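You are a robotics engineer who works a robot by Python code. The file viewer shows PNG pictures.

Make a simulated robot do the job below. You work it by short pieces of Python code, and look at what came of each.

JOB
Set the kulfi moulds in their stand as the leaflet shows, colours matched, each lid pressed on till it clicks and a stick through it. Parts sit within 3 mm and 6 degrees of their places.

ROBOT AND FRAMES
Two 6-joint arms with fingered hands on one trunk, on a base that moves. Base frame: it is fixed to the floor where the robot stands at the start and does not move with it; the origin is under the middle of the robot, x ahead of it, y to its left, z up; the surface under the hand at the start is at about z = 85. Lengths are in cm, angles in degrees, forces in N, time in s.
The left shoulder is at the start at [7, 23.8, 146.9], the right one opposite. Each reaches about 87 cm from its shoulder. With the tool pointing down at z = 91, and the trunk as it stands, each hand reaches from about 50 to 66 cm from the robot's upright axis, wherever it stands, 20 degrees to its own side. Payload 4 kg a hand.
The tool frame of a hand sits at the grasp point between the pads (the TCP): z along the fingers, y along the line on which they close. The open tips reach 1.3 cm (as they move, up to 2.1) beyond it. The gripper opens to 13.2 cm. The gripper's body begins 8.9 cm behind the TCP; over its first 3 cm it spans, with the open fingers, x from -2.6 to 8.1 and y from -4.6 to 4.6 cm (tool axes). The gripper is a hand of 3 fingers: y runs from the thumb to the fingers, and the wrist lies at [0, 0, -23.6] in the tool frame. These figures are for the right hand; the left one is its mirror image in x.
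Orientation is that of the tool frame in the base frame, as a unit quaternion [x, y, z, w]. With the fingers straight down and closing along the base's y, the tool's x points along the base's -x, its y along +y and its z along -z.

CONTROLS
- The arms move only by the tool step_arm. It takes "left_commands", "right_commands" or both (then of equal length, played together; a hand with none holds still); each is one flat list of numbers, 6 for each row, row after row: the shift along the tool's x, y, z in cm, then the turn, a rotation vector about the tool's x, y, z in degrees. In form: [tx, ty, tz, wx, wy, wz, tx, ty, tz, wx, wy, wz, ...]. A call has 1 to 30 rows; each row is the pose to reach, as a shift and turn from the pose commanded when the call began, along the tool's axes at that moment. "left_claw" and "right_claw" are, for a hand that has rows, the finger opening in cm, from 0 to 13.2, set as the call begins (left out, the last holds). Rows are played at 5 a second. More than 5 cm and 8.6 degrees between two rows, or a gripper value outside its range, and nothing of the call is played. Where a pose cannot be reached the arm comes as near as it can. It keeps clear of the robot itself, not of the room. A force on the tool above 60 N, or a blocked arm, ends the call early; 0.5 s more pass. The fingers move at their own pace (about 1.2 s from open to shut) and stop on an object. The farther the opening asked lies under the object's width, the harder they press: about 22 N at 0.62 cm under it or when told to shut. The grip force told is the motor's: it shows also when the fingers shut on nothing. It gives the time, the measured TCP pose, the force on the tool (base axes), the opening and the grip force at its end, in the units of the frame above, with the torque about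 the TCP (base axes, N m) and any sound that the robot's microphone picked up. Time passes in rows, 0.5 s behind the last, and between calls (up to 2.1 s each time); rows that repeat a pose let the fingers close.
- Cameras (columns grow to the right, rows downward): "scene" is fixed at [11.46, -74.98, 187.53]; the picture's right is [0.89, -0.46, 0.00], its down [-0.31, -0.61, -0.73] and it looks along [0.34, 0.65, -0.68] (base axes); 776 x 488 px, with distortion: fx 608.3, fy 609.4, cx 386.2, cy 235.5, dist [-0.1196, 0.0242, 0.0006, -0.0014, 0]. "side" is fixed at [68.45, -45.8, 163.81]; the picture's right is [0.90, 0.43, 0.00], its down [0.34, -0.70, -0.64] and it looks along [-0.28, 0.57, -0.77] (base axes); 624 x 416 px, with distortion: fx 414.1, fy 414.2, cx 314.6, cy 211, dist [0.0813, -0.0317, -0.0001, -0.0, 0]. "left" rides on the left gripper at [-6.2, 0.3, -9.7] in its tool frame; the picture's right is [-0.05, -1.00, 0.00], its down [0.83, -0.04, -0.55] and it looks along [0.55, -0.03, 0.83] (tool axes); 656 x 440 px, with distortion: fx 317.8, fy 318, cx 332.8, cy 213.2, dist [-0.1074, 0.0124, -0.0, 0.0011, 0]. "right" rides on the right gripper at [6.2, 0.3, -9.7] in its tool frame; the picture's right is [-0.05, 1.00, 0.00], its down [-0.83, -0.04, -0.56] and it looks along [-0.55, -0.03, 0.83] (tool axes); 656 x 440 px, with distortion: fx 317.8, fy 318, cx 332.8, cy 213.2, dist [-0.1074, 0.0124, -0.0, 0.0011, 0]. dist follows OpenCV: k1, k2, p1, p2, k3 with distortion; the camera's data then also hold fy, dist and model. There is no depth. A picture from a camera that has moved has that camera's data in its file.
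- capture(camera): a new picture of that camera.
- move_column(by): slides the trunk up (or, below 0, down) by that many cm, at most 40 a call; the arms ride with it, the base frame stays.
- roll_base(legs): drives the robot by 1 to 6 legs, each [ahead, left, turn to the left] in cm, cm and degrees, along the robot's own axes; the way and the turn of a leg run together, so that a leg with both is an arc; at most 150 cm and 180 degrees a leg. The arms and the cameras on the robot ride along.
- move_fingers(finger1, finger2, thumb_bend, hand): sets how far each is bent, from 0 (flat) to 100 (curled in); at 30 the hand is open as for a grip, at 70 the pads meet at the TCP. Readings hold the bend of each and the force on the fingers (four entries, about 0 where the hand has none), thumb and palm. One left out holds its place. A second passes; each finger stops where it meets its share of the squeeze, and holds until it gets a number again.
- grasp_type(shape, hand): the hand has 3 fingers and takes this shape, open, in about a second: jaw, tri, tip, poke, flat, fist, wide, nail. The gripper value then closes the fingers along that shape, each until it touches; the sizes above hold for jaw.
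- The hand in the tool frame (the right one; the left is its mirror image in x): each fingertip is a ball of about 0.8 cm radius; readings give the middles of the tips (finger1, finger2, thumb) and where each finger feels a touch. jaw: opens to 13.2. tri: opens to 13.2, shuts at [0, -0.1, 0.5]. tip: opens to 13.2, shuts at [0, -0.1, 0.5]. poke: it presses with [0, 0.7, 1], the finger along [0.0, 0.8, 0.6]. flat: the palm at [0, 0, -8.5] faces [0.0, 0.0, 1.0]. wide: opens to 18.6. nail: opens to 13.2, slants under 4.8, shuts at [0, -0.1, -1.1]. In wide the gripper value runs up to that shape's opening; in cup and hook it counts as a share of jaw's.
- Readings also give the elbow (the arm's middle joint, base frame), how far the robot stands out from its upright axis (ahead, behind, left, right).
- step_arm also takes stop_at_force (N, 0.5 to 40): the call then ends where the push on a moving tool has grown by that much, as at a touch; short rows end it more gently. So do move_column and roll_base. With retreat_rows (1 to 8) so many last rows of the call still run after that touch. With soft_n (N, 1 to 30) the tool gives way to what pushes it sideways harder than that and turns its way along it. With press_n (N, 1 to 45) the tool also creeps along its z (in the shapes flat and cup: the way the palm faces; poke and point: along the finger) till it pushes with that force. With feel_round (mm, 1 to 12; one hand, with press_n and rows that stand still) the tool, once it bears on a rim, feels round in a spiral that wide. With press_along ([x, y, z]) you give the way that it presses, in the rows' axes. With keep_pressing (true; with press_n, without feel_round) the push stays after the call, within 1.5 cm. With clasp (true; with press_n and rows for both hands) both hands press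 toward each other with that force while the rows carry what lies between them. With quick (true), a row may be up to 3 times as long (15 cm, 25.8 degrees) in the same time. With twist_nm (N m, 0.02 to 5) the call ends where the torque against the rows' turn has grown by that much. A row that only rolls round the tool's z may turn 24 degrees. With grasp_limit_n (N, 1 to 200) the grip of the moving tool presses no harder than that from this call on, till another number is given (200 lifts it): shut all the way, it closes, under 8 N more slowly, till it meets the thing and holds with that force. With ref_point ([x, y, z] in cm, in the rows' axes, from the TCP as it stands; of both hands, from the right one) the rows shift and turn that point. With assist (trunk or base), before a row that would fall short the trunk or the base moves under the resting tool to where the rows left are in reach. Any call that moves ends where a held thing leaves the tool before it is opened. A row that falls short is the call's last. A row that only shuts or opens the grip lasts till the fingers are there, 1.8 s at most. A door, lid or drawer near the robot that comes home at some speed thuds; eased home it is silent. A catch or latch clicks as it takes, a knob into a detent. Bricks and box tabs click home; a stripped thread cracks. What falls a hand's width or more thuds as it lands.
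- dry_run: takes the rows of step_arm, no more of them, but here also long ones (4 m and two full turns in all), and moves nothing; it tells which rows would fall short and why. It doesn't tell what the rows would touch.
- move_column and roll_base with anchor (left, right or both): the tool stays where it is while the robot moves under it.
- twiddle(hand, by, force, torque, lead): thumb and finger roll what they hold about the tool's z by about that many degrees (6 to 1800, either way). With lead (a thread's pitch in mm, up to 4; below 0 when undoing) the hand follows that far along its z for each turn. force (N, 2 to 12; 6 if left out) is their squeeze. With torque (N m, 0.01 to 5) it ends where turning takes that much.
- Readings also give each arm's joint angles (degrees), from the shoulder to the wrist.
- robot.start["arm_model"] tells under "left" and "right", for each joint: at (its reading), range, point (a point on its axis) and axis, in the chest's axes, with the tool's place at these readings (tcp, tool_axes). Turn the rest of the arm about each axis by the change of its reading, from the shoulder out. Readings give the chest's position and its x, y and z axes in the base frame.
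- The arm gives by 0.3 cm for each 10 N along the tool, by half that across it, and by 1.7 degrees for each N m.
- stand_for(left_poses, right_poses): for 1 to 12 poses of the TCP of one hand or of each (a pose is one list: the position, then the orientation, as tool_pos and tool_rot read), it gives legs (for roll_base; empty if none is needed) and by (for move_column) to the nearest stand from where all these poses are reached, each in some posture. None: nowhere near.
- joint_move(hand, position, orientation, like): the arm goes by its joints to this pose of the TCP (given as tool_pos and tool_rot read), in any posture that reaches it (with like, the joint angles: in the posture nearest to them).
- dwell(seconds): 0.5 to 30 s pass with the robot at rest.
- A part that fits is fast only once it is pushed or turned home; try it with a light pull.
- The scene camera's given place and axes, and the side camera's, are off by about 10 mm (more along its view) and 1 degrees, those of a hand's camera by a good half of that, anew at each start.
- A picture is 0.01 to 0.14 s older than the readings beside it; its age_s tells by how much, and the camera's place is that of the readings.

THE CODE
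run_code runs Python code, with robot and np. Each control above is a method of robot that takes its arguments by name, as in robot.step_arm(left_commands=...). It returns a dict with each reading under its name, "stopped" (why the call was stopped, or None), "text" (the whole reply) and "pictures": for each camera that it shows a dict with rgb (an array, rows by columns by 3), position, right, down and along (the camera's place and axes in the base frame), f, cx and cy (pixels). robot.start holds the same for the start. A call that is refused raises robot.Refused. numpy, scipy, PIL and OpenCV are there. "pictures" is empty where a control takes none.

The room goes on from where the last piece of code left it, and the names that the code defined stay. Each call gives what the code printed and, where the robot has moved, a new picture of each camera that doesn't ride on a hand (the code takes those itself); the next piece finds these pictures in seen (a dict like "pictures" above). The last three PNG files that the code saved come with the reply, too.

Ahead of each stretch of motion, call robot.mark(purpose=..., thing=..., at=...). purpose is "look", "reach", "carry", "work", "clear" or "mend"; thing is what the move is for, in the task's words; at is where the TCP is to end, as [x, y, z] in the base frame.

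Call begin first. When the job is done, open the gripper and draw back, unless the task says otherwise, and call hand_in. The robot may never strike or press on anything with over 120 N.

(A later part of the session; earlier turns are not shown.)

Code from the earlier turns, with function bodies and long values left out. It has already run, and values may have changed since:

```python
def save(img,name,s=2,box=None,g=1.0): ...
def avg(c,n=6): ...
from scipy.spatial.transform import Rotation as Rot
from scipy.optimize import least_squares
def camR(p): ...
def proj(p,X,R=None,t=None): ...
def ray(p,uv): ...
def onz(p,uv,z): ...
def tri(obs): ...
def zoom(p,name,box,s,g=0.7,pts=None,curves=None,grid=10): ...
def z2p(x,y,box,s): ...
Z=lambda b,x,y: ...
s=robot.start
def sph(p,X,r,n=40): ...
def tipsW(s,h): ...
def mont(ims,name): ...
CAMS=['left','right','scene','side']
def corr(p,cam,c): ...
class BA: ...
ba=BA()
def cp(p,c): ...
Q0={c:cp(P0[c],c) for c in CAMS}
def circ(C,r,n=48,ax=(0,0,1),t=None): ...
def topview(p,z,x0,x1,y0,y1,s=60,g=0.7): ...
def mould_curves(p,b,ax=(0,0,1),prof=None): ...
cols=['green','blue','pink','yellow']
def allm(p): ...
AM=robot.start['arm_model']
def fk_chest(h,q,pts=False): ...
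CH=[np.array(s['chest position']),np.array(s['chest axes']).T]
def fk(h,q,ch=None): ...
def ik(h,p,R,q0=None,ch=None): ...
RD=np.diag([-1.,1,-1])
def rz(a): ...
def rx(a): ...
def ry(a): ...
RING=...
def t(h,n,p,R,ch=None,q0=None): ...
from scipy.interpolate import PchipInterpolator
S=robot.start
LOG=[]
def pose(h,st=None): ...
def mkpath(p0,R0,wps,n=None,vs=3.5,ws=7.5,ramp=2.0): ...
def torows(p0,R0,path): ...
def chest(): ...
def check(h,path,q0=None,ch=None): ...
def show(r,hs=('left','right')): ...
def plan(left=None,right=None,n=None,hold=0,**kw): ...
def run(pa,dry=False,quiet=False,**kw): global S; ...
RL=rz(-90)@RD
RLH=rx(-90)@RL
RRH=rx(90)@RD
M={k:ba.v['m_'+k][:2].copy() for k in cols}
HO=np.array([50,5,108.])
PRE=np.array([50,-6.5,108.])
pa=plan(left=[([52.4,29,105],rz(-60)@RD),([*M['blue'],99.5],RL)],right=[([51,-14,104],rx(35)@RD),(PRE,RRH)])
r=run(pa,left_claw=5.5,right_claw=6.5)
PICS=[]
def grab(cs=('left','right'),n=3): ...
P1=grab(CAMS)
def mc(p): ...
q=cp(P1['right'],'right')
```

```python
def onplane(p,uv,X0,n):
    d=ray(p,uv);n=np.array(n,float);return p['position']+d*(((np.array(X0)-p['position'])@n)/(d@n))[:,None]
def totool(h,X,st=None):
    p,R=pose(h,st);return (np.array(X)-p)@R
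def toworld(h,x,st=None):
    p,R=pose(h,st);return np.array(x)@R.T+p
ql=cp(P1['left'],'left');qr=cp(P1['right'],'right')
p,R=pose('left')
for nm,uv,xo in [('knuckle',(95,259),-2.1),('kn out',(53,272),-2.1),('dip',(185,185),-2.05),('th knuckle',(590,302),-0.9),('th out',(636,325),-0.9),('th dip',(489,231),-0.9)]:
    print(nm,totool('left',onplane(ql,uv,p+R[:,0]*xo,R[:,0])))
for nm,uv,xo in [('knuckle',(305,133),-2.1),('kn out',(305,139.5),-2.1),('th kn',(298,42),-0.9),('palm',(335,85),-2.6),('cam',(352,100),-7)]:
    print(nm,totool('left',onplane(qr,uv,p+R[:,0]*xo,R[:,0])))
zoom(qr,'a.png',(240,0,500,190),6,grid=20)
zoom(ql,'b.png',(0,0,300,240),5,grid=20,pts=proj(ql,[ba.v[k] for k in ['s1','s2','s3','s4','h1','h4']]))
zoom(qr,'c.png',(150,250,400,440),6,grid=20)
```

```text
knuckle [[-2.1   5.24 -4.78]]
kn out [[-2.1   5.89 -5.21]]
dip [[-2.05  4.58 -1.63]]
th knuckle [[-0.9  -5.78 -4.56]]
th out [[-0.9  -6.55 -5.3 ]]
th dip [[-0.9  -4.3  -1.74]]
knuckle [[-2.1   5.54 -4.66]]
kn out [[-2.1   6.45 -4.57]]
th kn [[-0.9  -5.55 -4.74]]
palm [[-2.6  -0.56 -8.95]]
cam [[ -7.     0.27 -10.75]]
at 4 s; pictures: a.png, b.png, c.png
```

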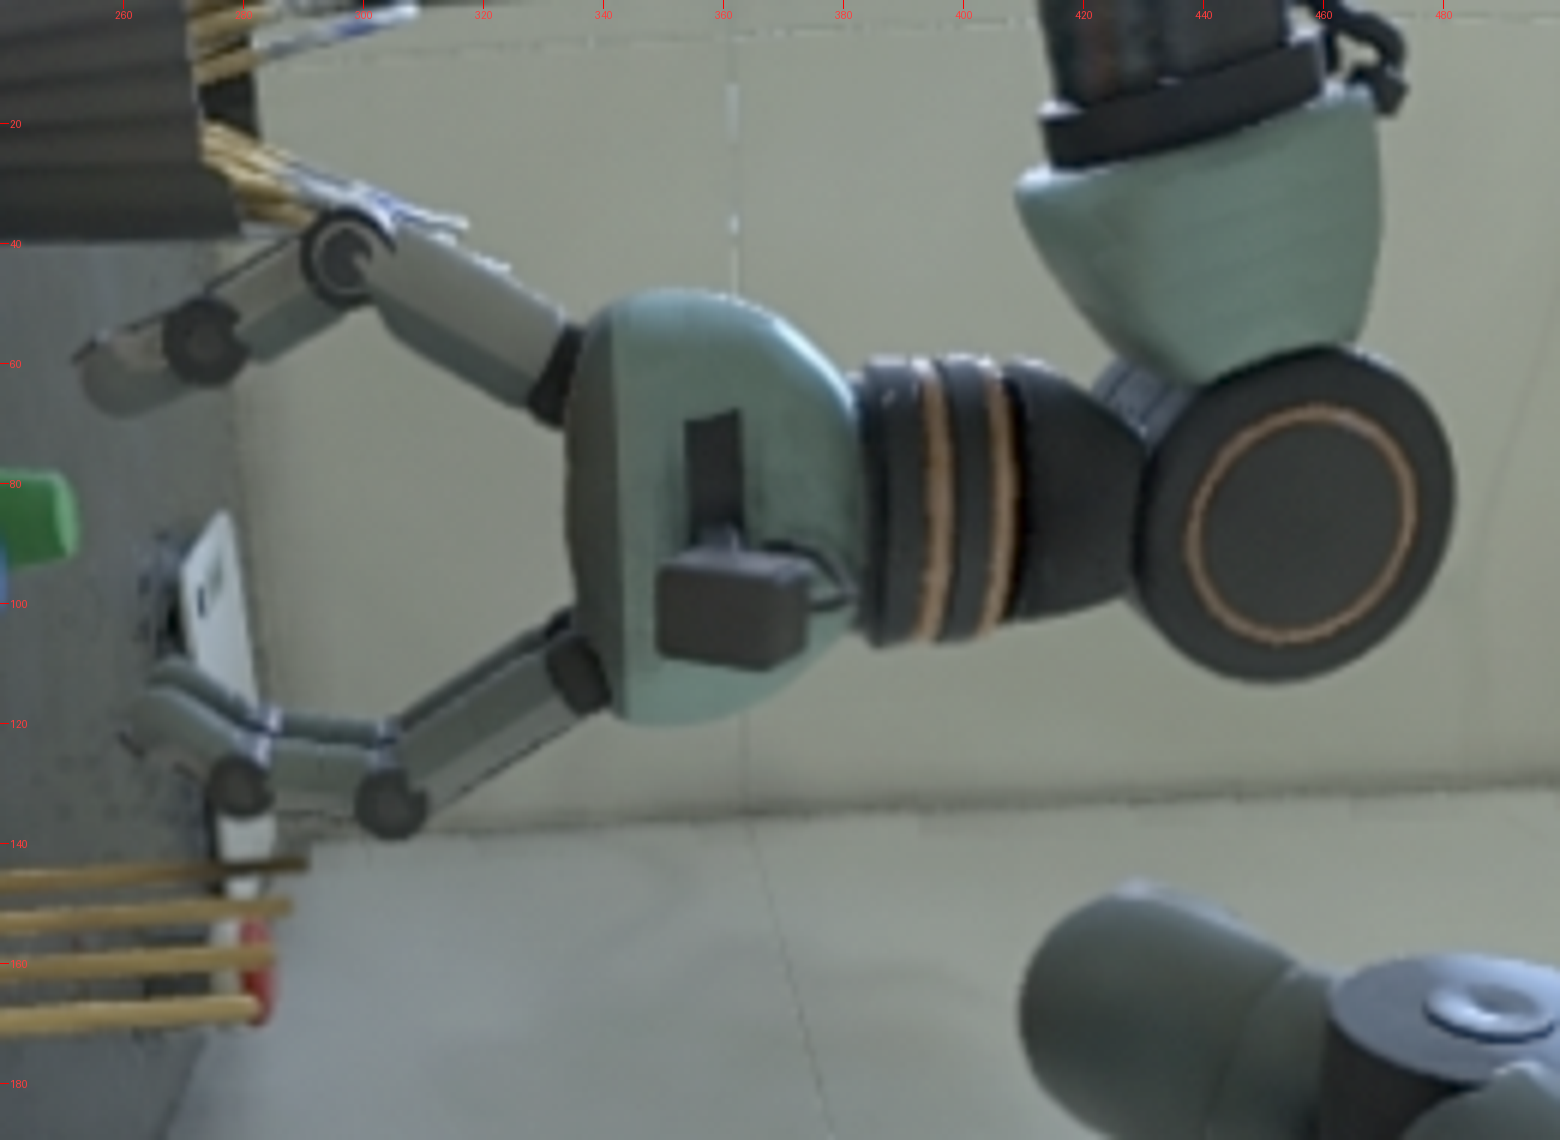

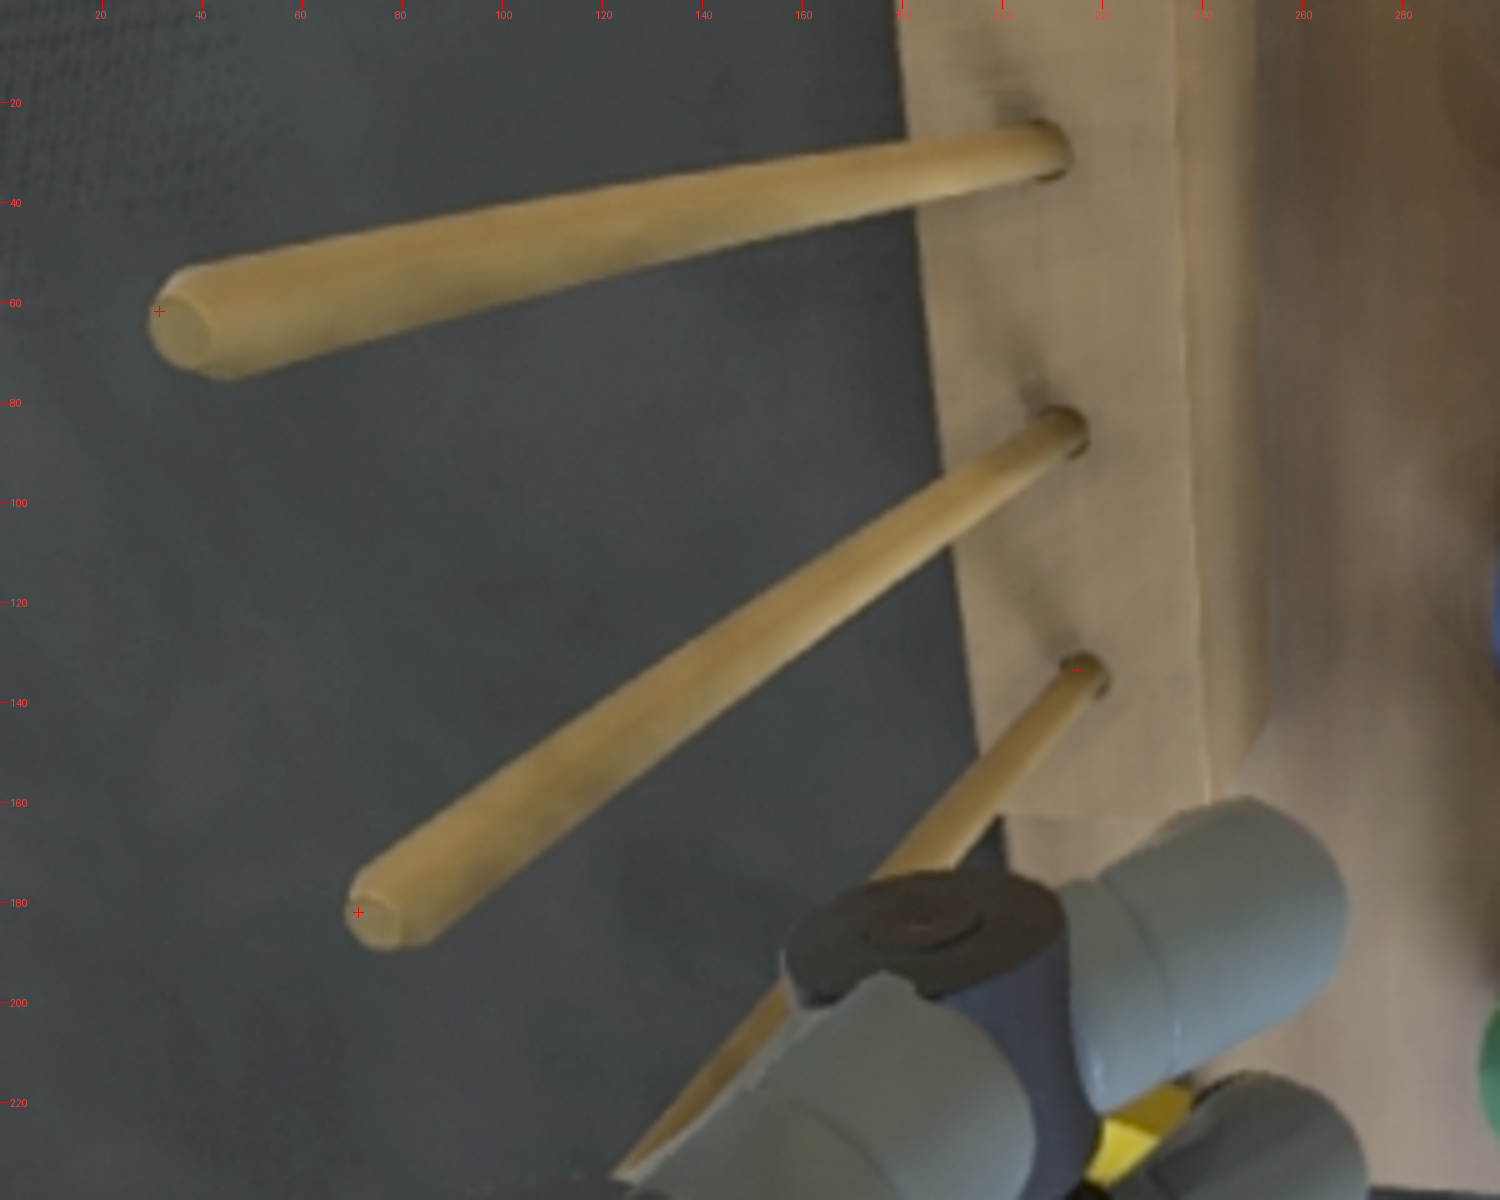

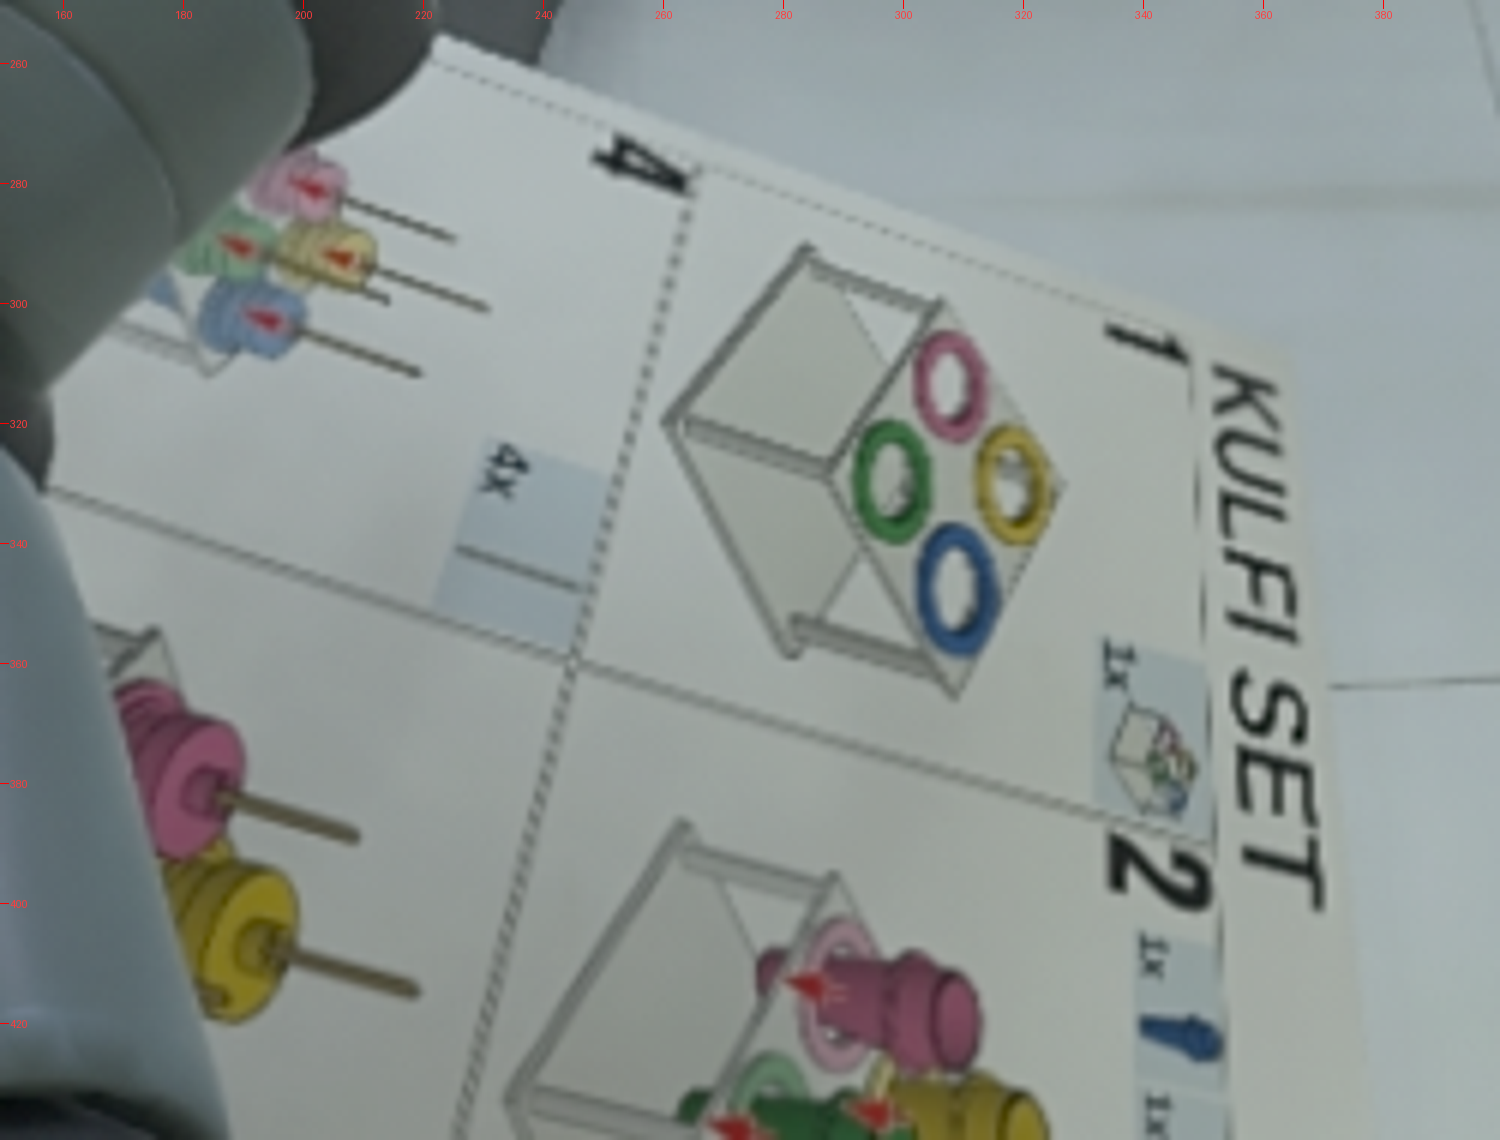

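```python
def hand(h,r=None):
    r=r or S;print('  tips',np.array(r[h+'_fingertips']).tolist(),'ff',r[h+'_finger forces'],{k:v for k,v in r.items() if h in k and 'touch' in k})
def claw(h,v,n=1,**kw):
    global S
    r=robot.step_arm(**{h+'_commands':[0.]*6*n,h+'_claw':v},**kw);S=r;LOG.append(r);show(r,[h]);hand(h);return r
run(plan(left=[([M['blue'][0]-.15,M['blue'][1],92.8],RL)],vs=2.5),left_claw=4.6)
claw('left',0,grasp_limit_n=12)
P2=grab(['left'])
q=cp(P2['left'],'left');zoom(q,'a.png',(0,0,656,440),2,curves=mc(q),grid=50)
```

```text
t 5.7 stopped None
  left [51.85 26.62 92.64] z [ 0.    0.01 -1.  ] y [1. 0. 0.] F [0.4, 0.2, -0.8] T [0.0, -0.01, -0.01] gap 4.63 grip 0.1 q [ 18.   4.   0.  75.   3. -94.  -1.]
  extra {"left joints allow a turn about the tool's z of": [170.0, -170.0]}
  last: []
  err left [-0.03  0.1  -0.16] [ 0.32  0.   -0.  ]
t 7.2 stopped None
  left [51.91 26.78 92.79] z [ 0.    0.01 -1.  ] y [1. 0. 0.] F [0.4, 0.5, 0.5] T [0.01, 0.01, 0.03] gap 2.16 grip 8.4 q [ 18.   4.   0.  75.   3. -94.  -1.]
  extra {'left_mean force': [0.09, 0.17, -0.05], 'left_touch': [[-0.91, 1.19, 0.62], [0.83, 1.2, 0.56], [-0.03, -1.41, 0.44]], 'right_mean force': [-0.01, -0.26, 0.03], "left joints allow a turn about the tool's z of": [170.0, -170.0]}
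  last: []
  tips [[-1.11, 1.69, 0.59], [1.22, 1.57, 0.49], [-0.06, -2.11, 0.45]] ff [2.5, 2.5, 0.0, 0.1, 5.5, 0.0] {'left_touch': [[-0.91, 1.19, 0.62], [0.83, 1.2, 0.56], [-0.03, -1.41, 0.44]]}
at 7 s; pictures: scene, side, a.png
```

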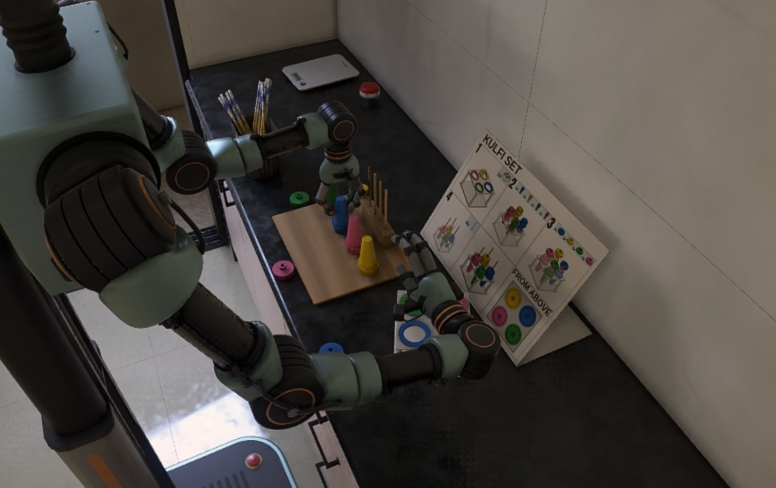

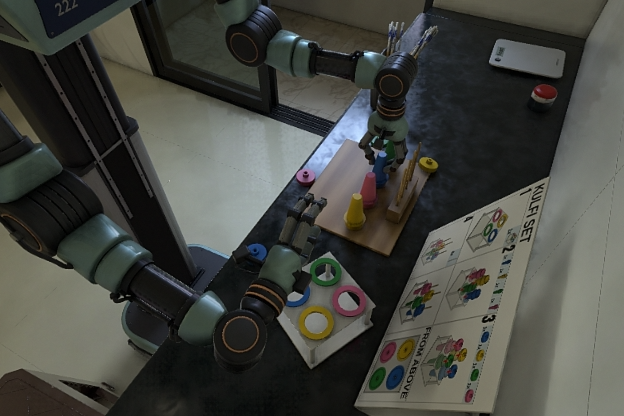

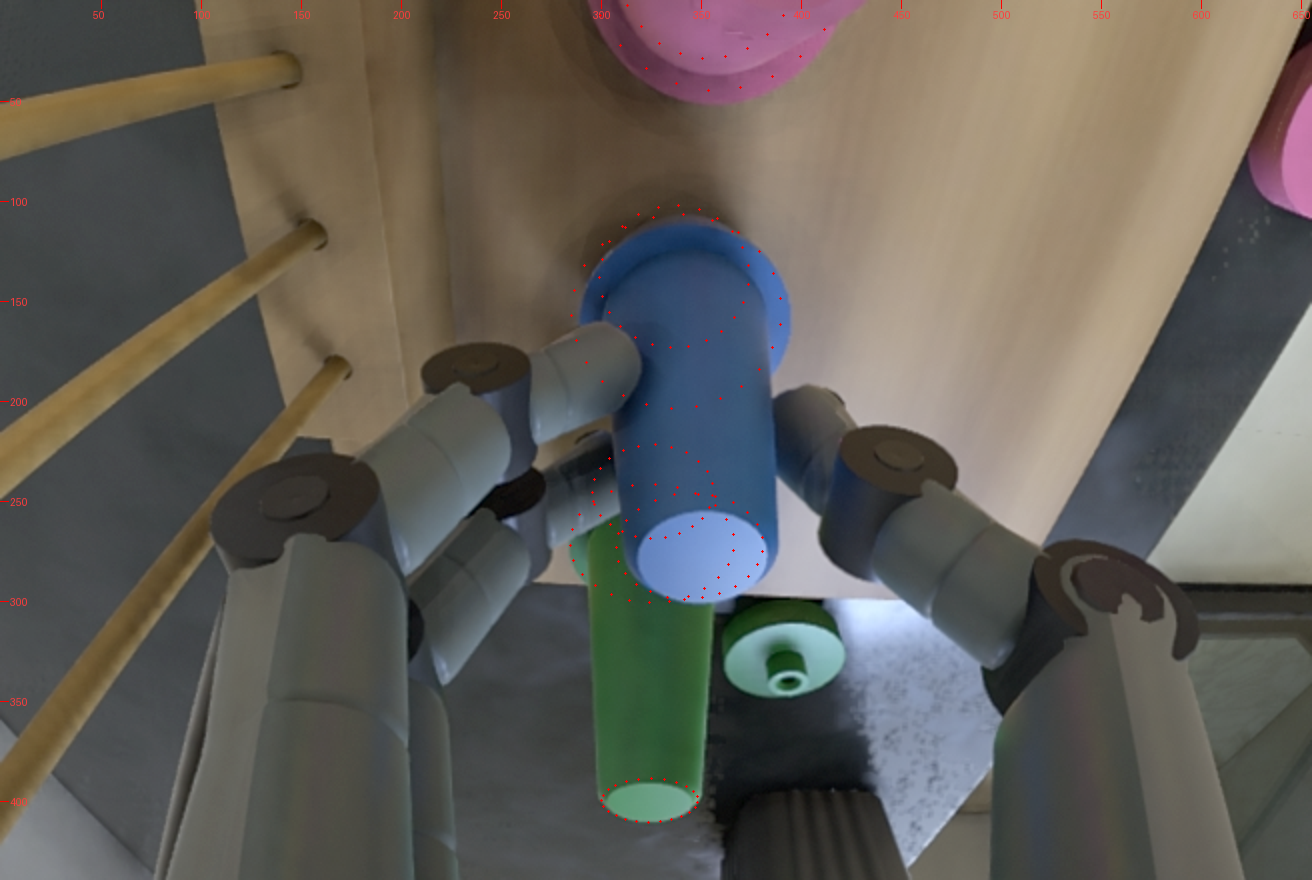

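```python
# filtered pose (readings are noisy, commands are exact)
EST={h:pose(h) for h in ['left','right']}
EST['left']=(np.array([51.88,26.66,92.75]),rx(0.2)@RL)
def meas(h,st=None):
    st=st or S;return np.array(st[h+'_tool_pos'],float),Rot.from_quat(st[h+'_tool_rot']).as_matrix()
def pose(h,st=None):
    if st is not None:return st.get('est',{}).get(h) or meas(h,st)
    return EST[h]
def upd(r,pred={},gain=0.35):
    global S
    S=r;LOG.append(r)
    for h in ['left','right']:
        p,R=pred.get(h,EST[h]);pm,Rm=meas(h,r)
        g=gain
        if np.linalg.norm(pm-p)>0.6:g=1.0
        d=Rot.from_matrix(Rm@R.T).as_rotvec()
        gr=1.0 if np.degrees(np.linalg.norm(d))>1.5 else gain
        EST[h]=(p+g*(pm-p),Rot.from_rotvec(gr*d).as_matrix()@R)
    r['est']=dict(EST)
def show(r,hs=('left','right')):
    print('t',r['t'],'stopped',r['stopped'])
    for h in hs:
        p,R=meas(h,r);print(' ',h,p,'est',EST[h][0],'z',R[:,2].round(3).tolist(),'F',r[h+'_ft_force'],'T',r[h+'_ft_torque'],'gap',r[h+'_finger_gap'],'grip',r[h+'_grasp_force'],'q',np.round(r[h+'_joint angles']))
    ex={k:v for k,v in r.items() if k not in robot.start and 'allow a turn' not in k and k!='est' and 'touch' not in k}
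    if ex:print('  extra',ex)
    l=[l for l in r['text'].split('\n') if l.split(':')[0] not in r]
    if l:print('  text',l)
def run(pa,dry=False,**kw):
    a={h+'_commands':torows(*pose(h),x) for h,x in pa.items()}
    if dry:
        for h,x in pa.items():check(h,x)
        print(robot.dry_run(**a)['text'].split('\n')[0:-len(pa)]);return
    r=robot.step_arm(**a,**kw);upd(r,{h:x[-1] for h,x in pa.items()},gain=(0.35 if not r['stopped'] and 'press_n' not in kw else 0.8));show(r,list(pa));return r
def claw(h,v,n=1,**kw):
    r=robot.step_arm(**{h+'_commands':[0.]*6*n,h+'_claw':v},**kw);upd(r,gain=.25);show(r,[h]);hand(h);return r
def seg(a,b,r0,r1=None,step=0.7):
    a=np.array(a,float);b=np.array(b,float);n=max(2,int(np.linalg.norm(b-a)/step)+1);u=np.linspace(0,1,n)
    return np.c_[a+np.outer(u,b-a),r0+u*((r0 if r1 is None else r1)-r0)]
def handsph(h,gap):
    ty=gap/2+.8;ky=5.5+(gap-5.5)*.3;dy=ty+1.25*(13.2-gap)/7.7*0.9;o=[]
    for x,sg in[(1.2,1),(-1.2,1),(0,-1)]:
        P=[(x,sg*2.9,-9),(x,sg*ky,-4.7),(x,sg*min(dy,ty+1.5),-1.7),(x,sg*ty,.5)]
        o+=[seg(P[0],P[1],1.0),seg(P[1],P[2],.95),seg(P[2],P[3],.9,.8)]
    o+=[seg((0,-2.2,-11.2),(0,2.2,-11.2),2.8),seg((0,0,-13),(0,0,-20),3.2),np.array([[0,0,-23.6,5.8],[7,.3,-10.7,1.9],[4.3,.3,-11.3,1.2],[-4.8,0,-11.5,1.9]])]
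    o=np.vstack(o)
    if h=='left':o[:,0]*=-1
    return o
def mouldsph(mouth,ax):
    mouth=np.array(mouth,float);ax=np.array(ax,float)
    o=[seg(mouth+ax*3,mouth+ax*9.2,1.95,1.1)]
    for hh,rr in[(.3,1.7),(1.3,1.7),(2.35,2.2)]:o.append(np.c_[circ(mouth+ax*hh,rr,16,ax),np.full(16,.3)])
    return np.vstack(o)
OBS={}
for k in cols:OBS['m'+k]=mouldsph([*M[k],85.76],(0,0,1))
for k in['s1','s2','s3','s4']:OBS[k]=seg([*ba.v[k][:2],90],[*ba.v[k][:2],101.7],.3,step=.4)
OBS['block']=seg([59.6,27.5,88],[59.15,17.6,88],2.4)
OBS['holder']=np.vstack([seg([40,57,87],[40,57,96],7.5),seg([40,58,100],[40,58,106],6)])
for k in cols:OBS['ring'+k]=np.c_[circ([*RING[k],93.3],2.6,24),np.full(24,.5)]
LF=[tri([(Q0['side'],a),(Q0['scene'],b)])[0] for a,b in[((424.5,232.7),(420,235)),((549.5,177),(486,128.5))]];print(LF)
def clear(h,path,gap,held=None,skip=(),extra=None,arm=True):
    H=handsph(h,gap)
    if held is not None:H=np.vstack([H,held])
    O={k:v for k,v in OBS.items() if k not in skip};O.update(extra or {})
    best={};pp=[pose(h)]+list(path);fine=[]
    for (a,Ra),(b,Rb) in zip(pp[:-1],pp[1:]):
        d=Rot.from_matrix(Rb@Ra.T).as_rotvec()
        fine+=[(a+(b-a)*u,Rot.from_rotvec(d*u).as_matrix()@Ra) for u in(1/3,2/3,1)]
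    zmin=1e9
    for i,(p,R) in enumerate(fine):
        W=H[:,:3]@R.T+p;zmin=min(zmin,(W[:,2]-H[:,3]).min())
        for k,o in O.items():
            D=np.linalg.norm(W[:,None]-o[None,:,:3],axis=2)-H[:,3:4]-o[None,:,3];d=D.min()
            if d<best.get(k,(1e9,))[0]:best[k]=(round(d,1),i//3,H[D.min(1).argmin(),:3].round(0).tolist())
    print('  clear',h,'zmin %.1f'%zmin,{k:v for k,v in best.items() if v[0]<3})
def swing_in(k):
    x,y=M[k]
    w=[([x-.6,y,98],RL),([x-2.5,y-(y-5)*.12,104.5],rx(-18)@RL),([49.5,5+(y-5)*.35+1,108],rx(-65)@RL),(HO,RLH)]
    return w
def rhs(h,gap):
    H=handsph(h,gap);p,R=pose(h);return np.c_[H[:,:3]@R.T+p,H[:,3]]
pa=plan(left=swing_in('blue'))
held=mouldsph((0,0,7),(0,0,-1))
clear('left',pa['left'],2.2,held,skip=['mblue'],extra={'R':rhs('right',6.5)});run(pa,dry=True)
```

```text
[array([67.16, 15.59, 86.65]), array([ 83.17,  16.3 , 111.49])]
  clear left zmin 86.1 {'mgreen': (np.float64(2.3), 0, [2.0, 0.0, 5.0]), 'mpink': (np.float64(2.3), 4, [-2.0, 1.0, 7.0]), 's1': (np.float64(2.0), 0, [1.0, 5.0, -5.0]), 's2': (np.float64(2.1), 0, [-1.0, 5.0, -5.0]), 'block': (np.float64(2.8), 0, [-0.0, 2.0, 5.0])}
  left n 16 maxerr 0.00 bad [] qmin [  15.    4.    0.   60.    3. -111.  -12.] qmax [ 19.  19.   0.  95.  95. -93.  11.]
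['every row is in reach']
at 7 s; pictures: scene, side
```

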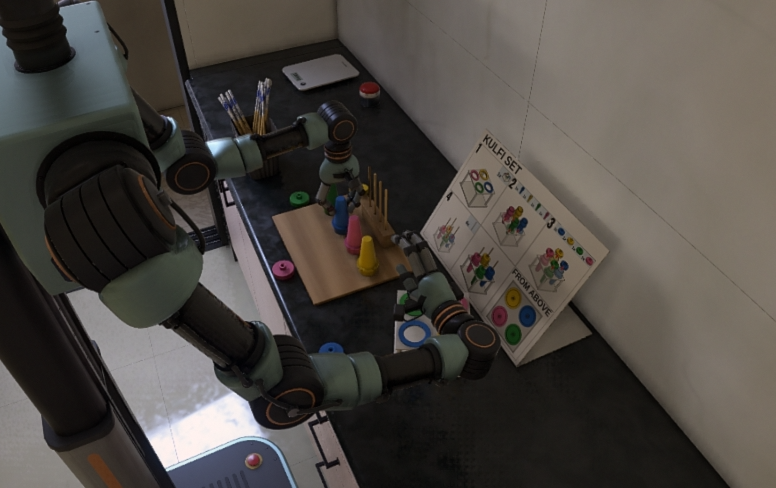

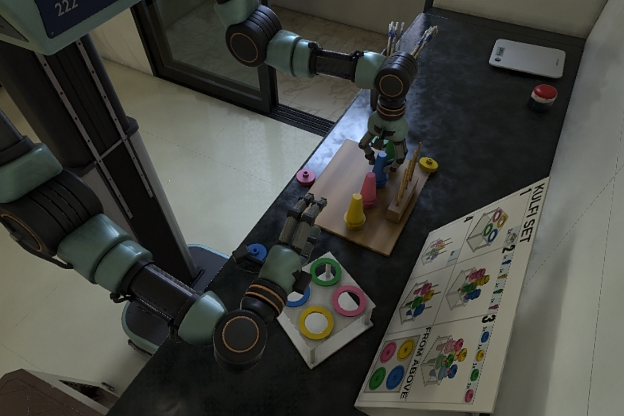

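```python
robot.mark(purpose='carry',thing='blue mould',at=HO.tolist())
run(pa);hand('left')
P3=grab(['left','right'])
PROF=[(0,2.0),(2.2,2.45),(2.5,2.45),(10,1.0)]
def heldcurves(q,h,mouth,ax):
    p,R=pose(h);return mould_curves(q,p+R@np.array(mouth,float),R@np.array(ax,float),PROF)
def two(P,f,name='a.png',box=(170,60,520,380),sc=2.4):
    mont([[zoom(cp(P[c],c),None,box,sc,curves=f(cp(P[c],c)),grid=50) for c in['left','right']]],name)
two(P3,lambda q:heldcurves(q,'left',(0,-.06,7),(0,0,-1)))
```

```text
t 10.8 stopped None
  left [ 49.99   4.95 108.07] est [ 50.     4.98 108.02] z [-0.0, -1.0, 0.002] F [1.0, 0.0, -0.6] T [-0.03, 0.01, -0.02] gap 2.07 grip 11.3 q [ 18.   6.   0.  61.  95. -93. -12.]
  tips [[-1.11, 1.69, 0.59], [1.22, 1.57, 0.49], [0.07, -2.02, 0.37]] ff [5.5, 5.2, 0.1, 0.0, 9.6, 0.0] {'left_touch': [[-0.81, 1.23, 0.59], [0.85, 1.11, 0.62], [-0.04, -1.31, 0.33]]}
at 11 s; pictures: scene, side, a.png
```

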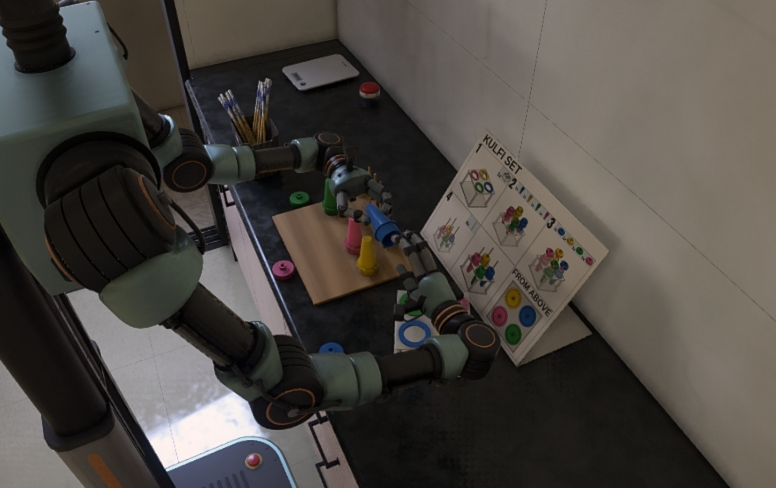

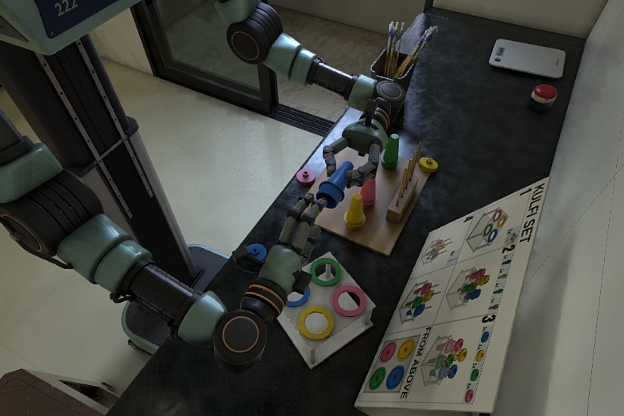

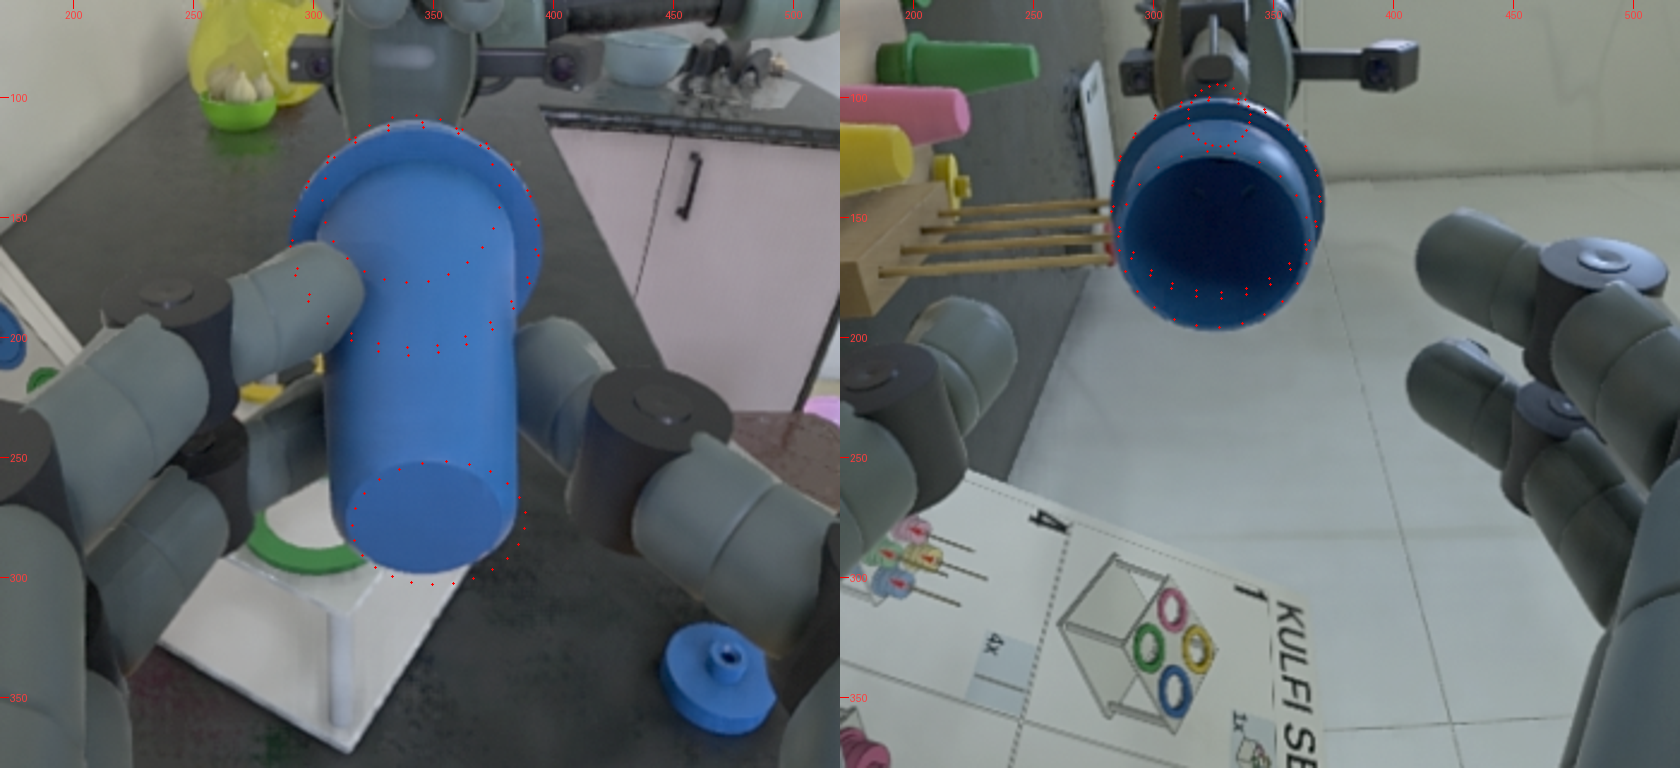

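```python
robot.mark(purpose='reach',thing='blue mould',at=[50,-1.45,108])
run(plan(right=[([50,-1.45,108.0],RRH)],vs=2.5),right_claw=5.5)
claw('right',0,n=2,grasp_limit_n=14);show(S,['left']);hand('left')
P4=grab(['left','right'])
two(P4,lambda q:heldcurves(q,'left',(0,-.06,7),(0,0,-1)))
```

```text
t 12.0 stopped None
  right [ 49.97  -1.52 107.98] est [ 49.99  -1.47 107.99] z [-0.001, 1.0, -0.003] F [0.3, 0.0, -0.3] T [0.03, 0.0, -0.01] gap 5.46 grip 0.1 q [  17.    2.    0.   62.   91.  -91. -101.]
t 13.6 stopped None
  right [ 50.05  -1.5  107.96] est [ 50.    -1.48 107.98] z [-0.001, 1.0, -0.003] F [0.1, 1.0, -0.2] T [-0.01, 0.06, -0.01] gap 3.44 grip 14.0 q [  17.    2.    0.   62.   91.  -91. -101.]
  extra {'left_mean force': [-0.02, -0.05, -0.13], 'right_mean force': [0.05, 0.07, -0.12]}
  tips [[1.16, 2.48, 0.43], [-1.2, 2.45, 0.46], [0.03, -2.45, 0.45]] ff [6.1, 6.6, 0.1, 0.0, 13.1, 0.1] {'right_touch': [[1.07, 1.94, 0.53], [-1.06, 2.0, 0.51], [-0.08, -1.91, 0.34]]}
t 13.6 stopped None
  left [ 49.97   4.95 108.05] est [ 49.98   4.97 108.03] z [-0.0, -1.0, 0.002] F [0.2, -0.9, 0.0] T [-0.04, 0.03, 0.01] gap 2.08 grip 12.3 q [ 18.   6.   0.  61.  95. -93. -12.]
  extra {'left_mean force': [-0.02, -0.05, -0.13], 'right_mean force': [0.05, 0.07, -0.12]}
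  tips [[-1.11, 1.69, 0.59], [1.22, 1.57, 0.49], [0.07, -2.02, 0.37]] ff [6.3, 4.8, 0.0, 0.1, 9.9, 0.0] {'left_touch': [[-0.76, 1.18, 0.56], [0.79, 1.07, 0.57], [-0.02, -1.44, 0.46]]}
at 14 s; pictures: scene, side, a.png
```

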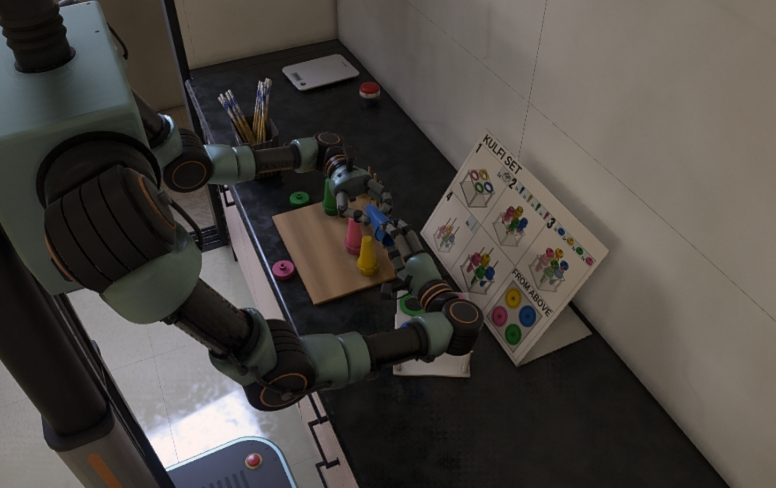

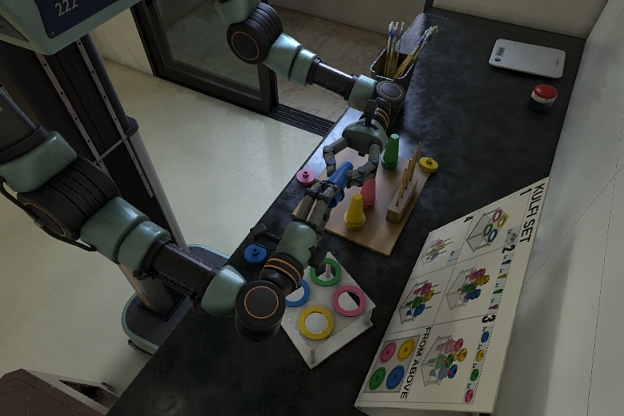

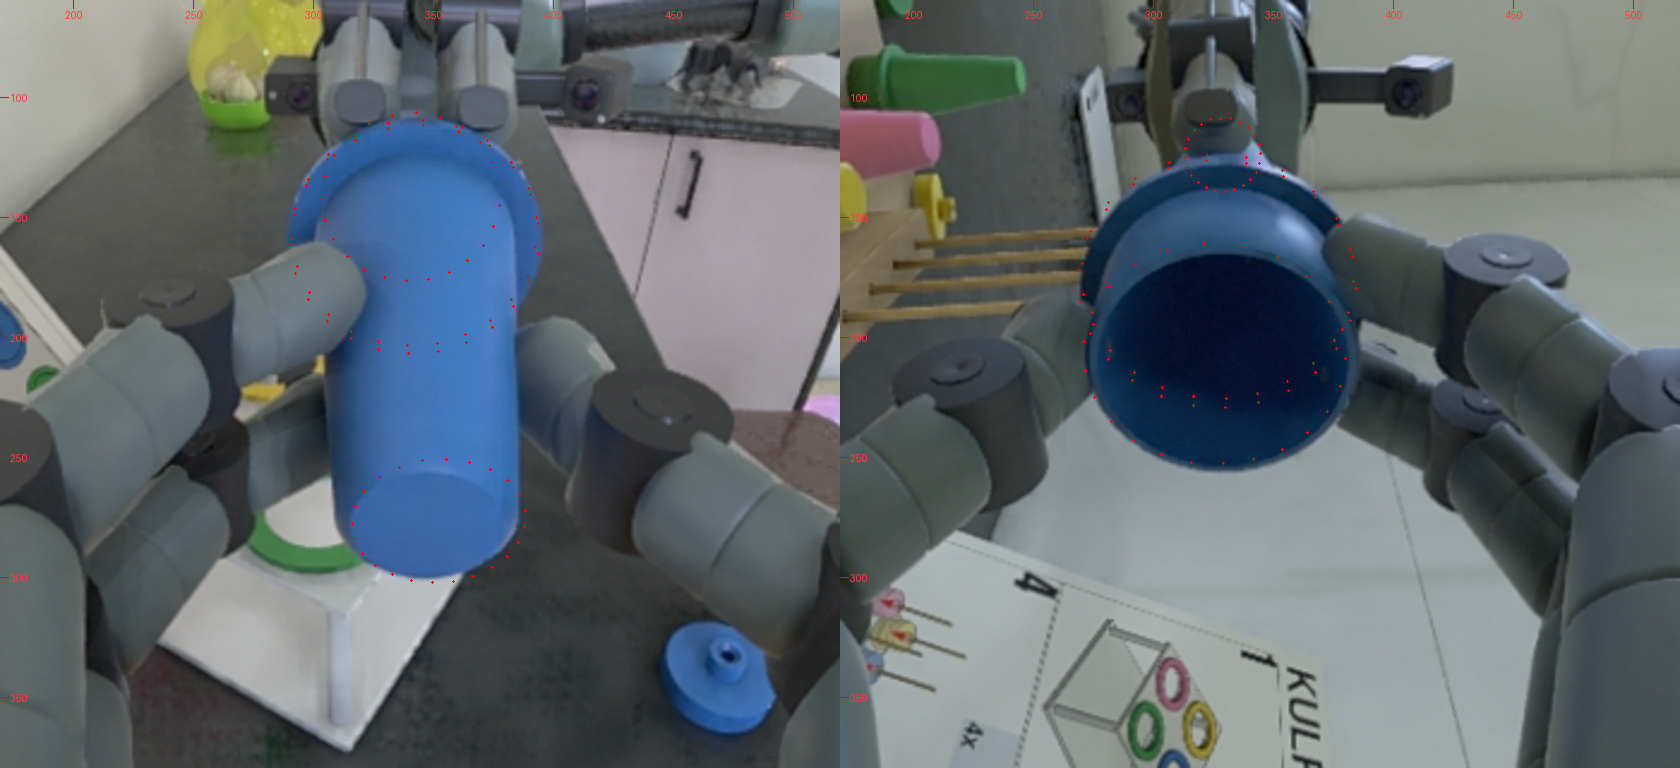

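```python
heldR=mouldsph((0,.1,-.55),(0,0,1))
def both_clear(pa,gl,gr,heldl=None,heldr=None):
    HL=handsph('left',gl);HR=handsph('right',gr)
    if heldl is not None:HL=np.vstack([HL,heldl])
    if heldr is not None:HR=np.vstack([HR,heldr])
    o=[]
    for (a,Ra),(b,Rb) in zip(pa['left'],pa['right']):
        A=HL[:,:3]@Ra.T+a;B=HR[:,:3]@Rb.T+b
        o.append((np.linalg.norm(A[:,None]-B[None],axis=2)-HL[:,3:4]-HR[None,:,3]).min())
    print('  between hands',np.round(o,1))
def left_to(k):
    x,y=M[k];x-=.0
    return [([50,8.5,108],RLH),([50.6,max(11,y-(y-8.5)*.35),104.5],rx(-35)@RL),([x-.15,y,99],RL),([x,y,92.8],RL)]
def right_to(k,z=103.6):
    x,y=RING[k];y-=.1
    return [([50,-5,108],RRH),([(50+x)/2,min(y+1,-9),107.3],rx(40)@RD),([x,y,z],RD)]
pa=plan(left=left_to('yellow'),right=right_to('blue'))
clear('left',pa['left'],4.6,skip=['mblue']);clear('right',pa['right'],3.4,heldR,skip=['mblue']);both_clear(pa,4.6,3.4,None,heldR);run(pa,dry=True)
```

```text
clear left zmin 91.5 {'myellow': (np.float64(0.8), 16, [-0.0, -3.0, 1.0])}
  clear right zmin 93.9 {'ringblue': (np.float64(1.4), 15, [0.0, 0.0, 9.0])}
  between hands [ 1.1  3.1  6.7  8.6 10.1 11.3 12.5 13.7 14.9 16.1 17.3 15.9 13.9 12.  11.7 11.7 11.7]
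  left n 17 maxerr 0.00 bad [] qmin [  16.  -18.    0.   58.  -17. -108.  -13.] qmax [ 19.  12.   0.  91.  98. -91.  10.]
  right n 17 maxerr 0.00 bad [] qmin [  15.  -18.    0.   60.  -18. -115. -102.] qmax [ 18.  12.   0.  98.  94. -91. -76.]
["left hand would fall short: row 13, 14, 15, 16, 17 (row 13: the arm would meet the robot's body; short by 1.0 cm and 8.0 degrees; no clear posture reaches the last pose from here; it does with the base 0.0 cm ahead and -10.0 to the left; it does with the tool turned by [-15.0, 0.0, 0.0] degrees about the base axes; with assist the robot looks for a place from which the rows are in reach)", "right hand would fall short: row 15, 16, 17 (row 15: the arm would meet the robot's body; short by 0.6 cm and 5.0 degrees; no clear posture reaches the last pose from here; it does with the base 0.0 cm ahead and 10.0 to the left; it does with the tool turned by [15.0, 0.0, 0.0] degrees about the base axes; with assist the robot looks for a place from which the rows are in reach)"]
at 14 s; pictures: scene, side
```

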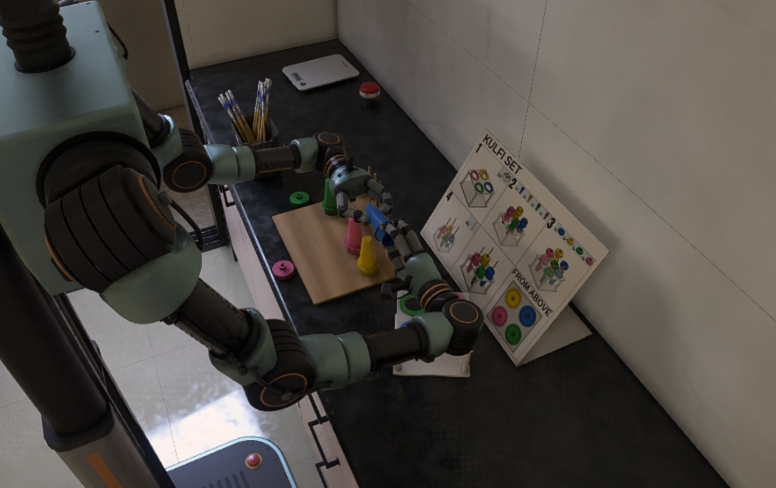

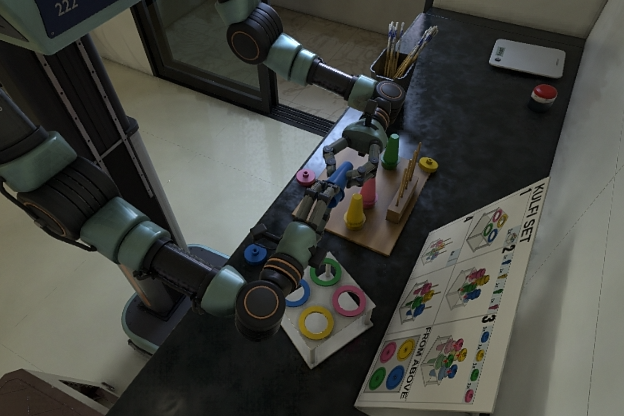

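```python
import time,re
def reach(h,q):
    p,R=fk(h,q,chest());p0,R0=pose(h)
    path=mkpath(p0,R0,[(p,R)],n=4,ramp=0)
    tx=robot.dry_run(**{h+'_commands':torows(p0,R0,path)})['text'].split('\n')[0]
    m=re.search(r'row ([\d, ]+) \(',tx)
    return (m is None or '4' not in m.group(1)),tx
t0=time.time()
for q1 in (-10,0,10,20,30,40,50,60):
    lo,hi=-23,0
    q4=np.clip(100-q1*1.3,25,110)
    for it in range(5):
        q2=(lo+hi)/2;ok,tx=reach('right',[q1,q2,0,q4,q2,-(q1+q4),-88])
        if ok:hi=q2
        else:lo=q2;bad=tx
    print(q1,q4,lo,hi,fk('right',[q1,hi,0,q4,hi,-(q1+q4),-88],chest())[0],bad[30:110])
print(time.time()-t0)
```

```text
-10 110.0 -10.78125 -10.0625 [ 35.99 -19.52  94.09] ow 4 (row 4: the arm would meet the robot's body; short by 0.4 cm and 1.0 degree
0 100.0 -10.78125 -10.0625 [ 41.6  -18.51  94.21] ow 4 (row 4: the arm would meet the robot's body; short by 0.4 cm and 1.0 degree
10 87.0 -10.78125 -10.0625 [ 47.19 -17.35  93.66] ow 4 (row 4: the arm would meet the robot's body; short by 0.5 cm and 2.0 degree
20 74.0 -10.78125 -10.0625 [ 52.41 -16.34  94.03] ow 4 (row 4: the arm would meet the robot's body; short by 0.4 cm and 2.0 degree
30 61.0 -14.375 -13.65625 [ 56.95 -12.66  95.82] ow 4 (row 4: the arm would meet the robot's body; short by 0.6 cm and 3.0 degree
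40 48.0 -17.25 -16.53125 [60.73 -9.47 98.38] ow 4 (row 4: the arm would meet the robot's body; short by 0.7 cm and 4.0 degree
50 35.0 -20.125 -19.40625 [ 63.61  -6.51 101.61] ow 4 (row 4: the arm would meet the robot's body; short by 1.6 cm and 10.0 degre
60 25.0 -21.5625 -20.84375 [ 66.07  -5.56 106.56] ow 4 (row 4: the arm would meet the robot's body; short by 1.6 cm and 10.0 degre
12.15267300605774
at 14 s; pictures: scene, side
```

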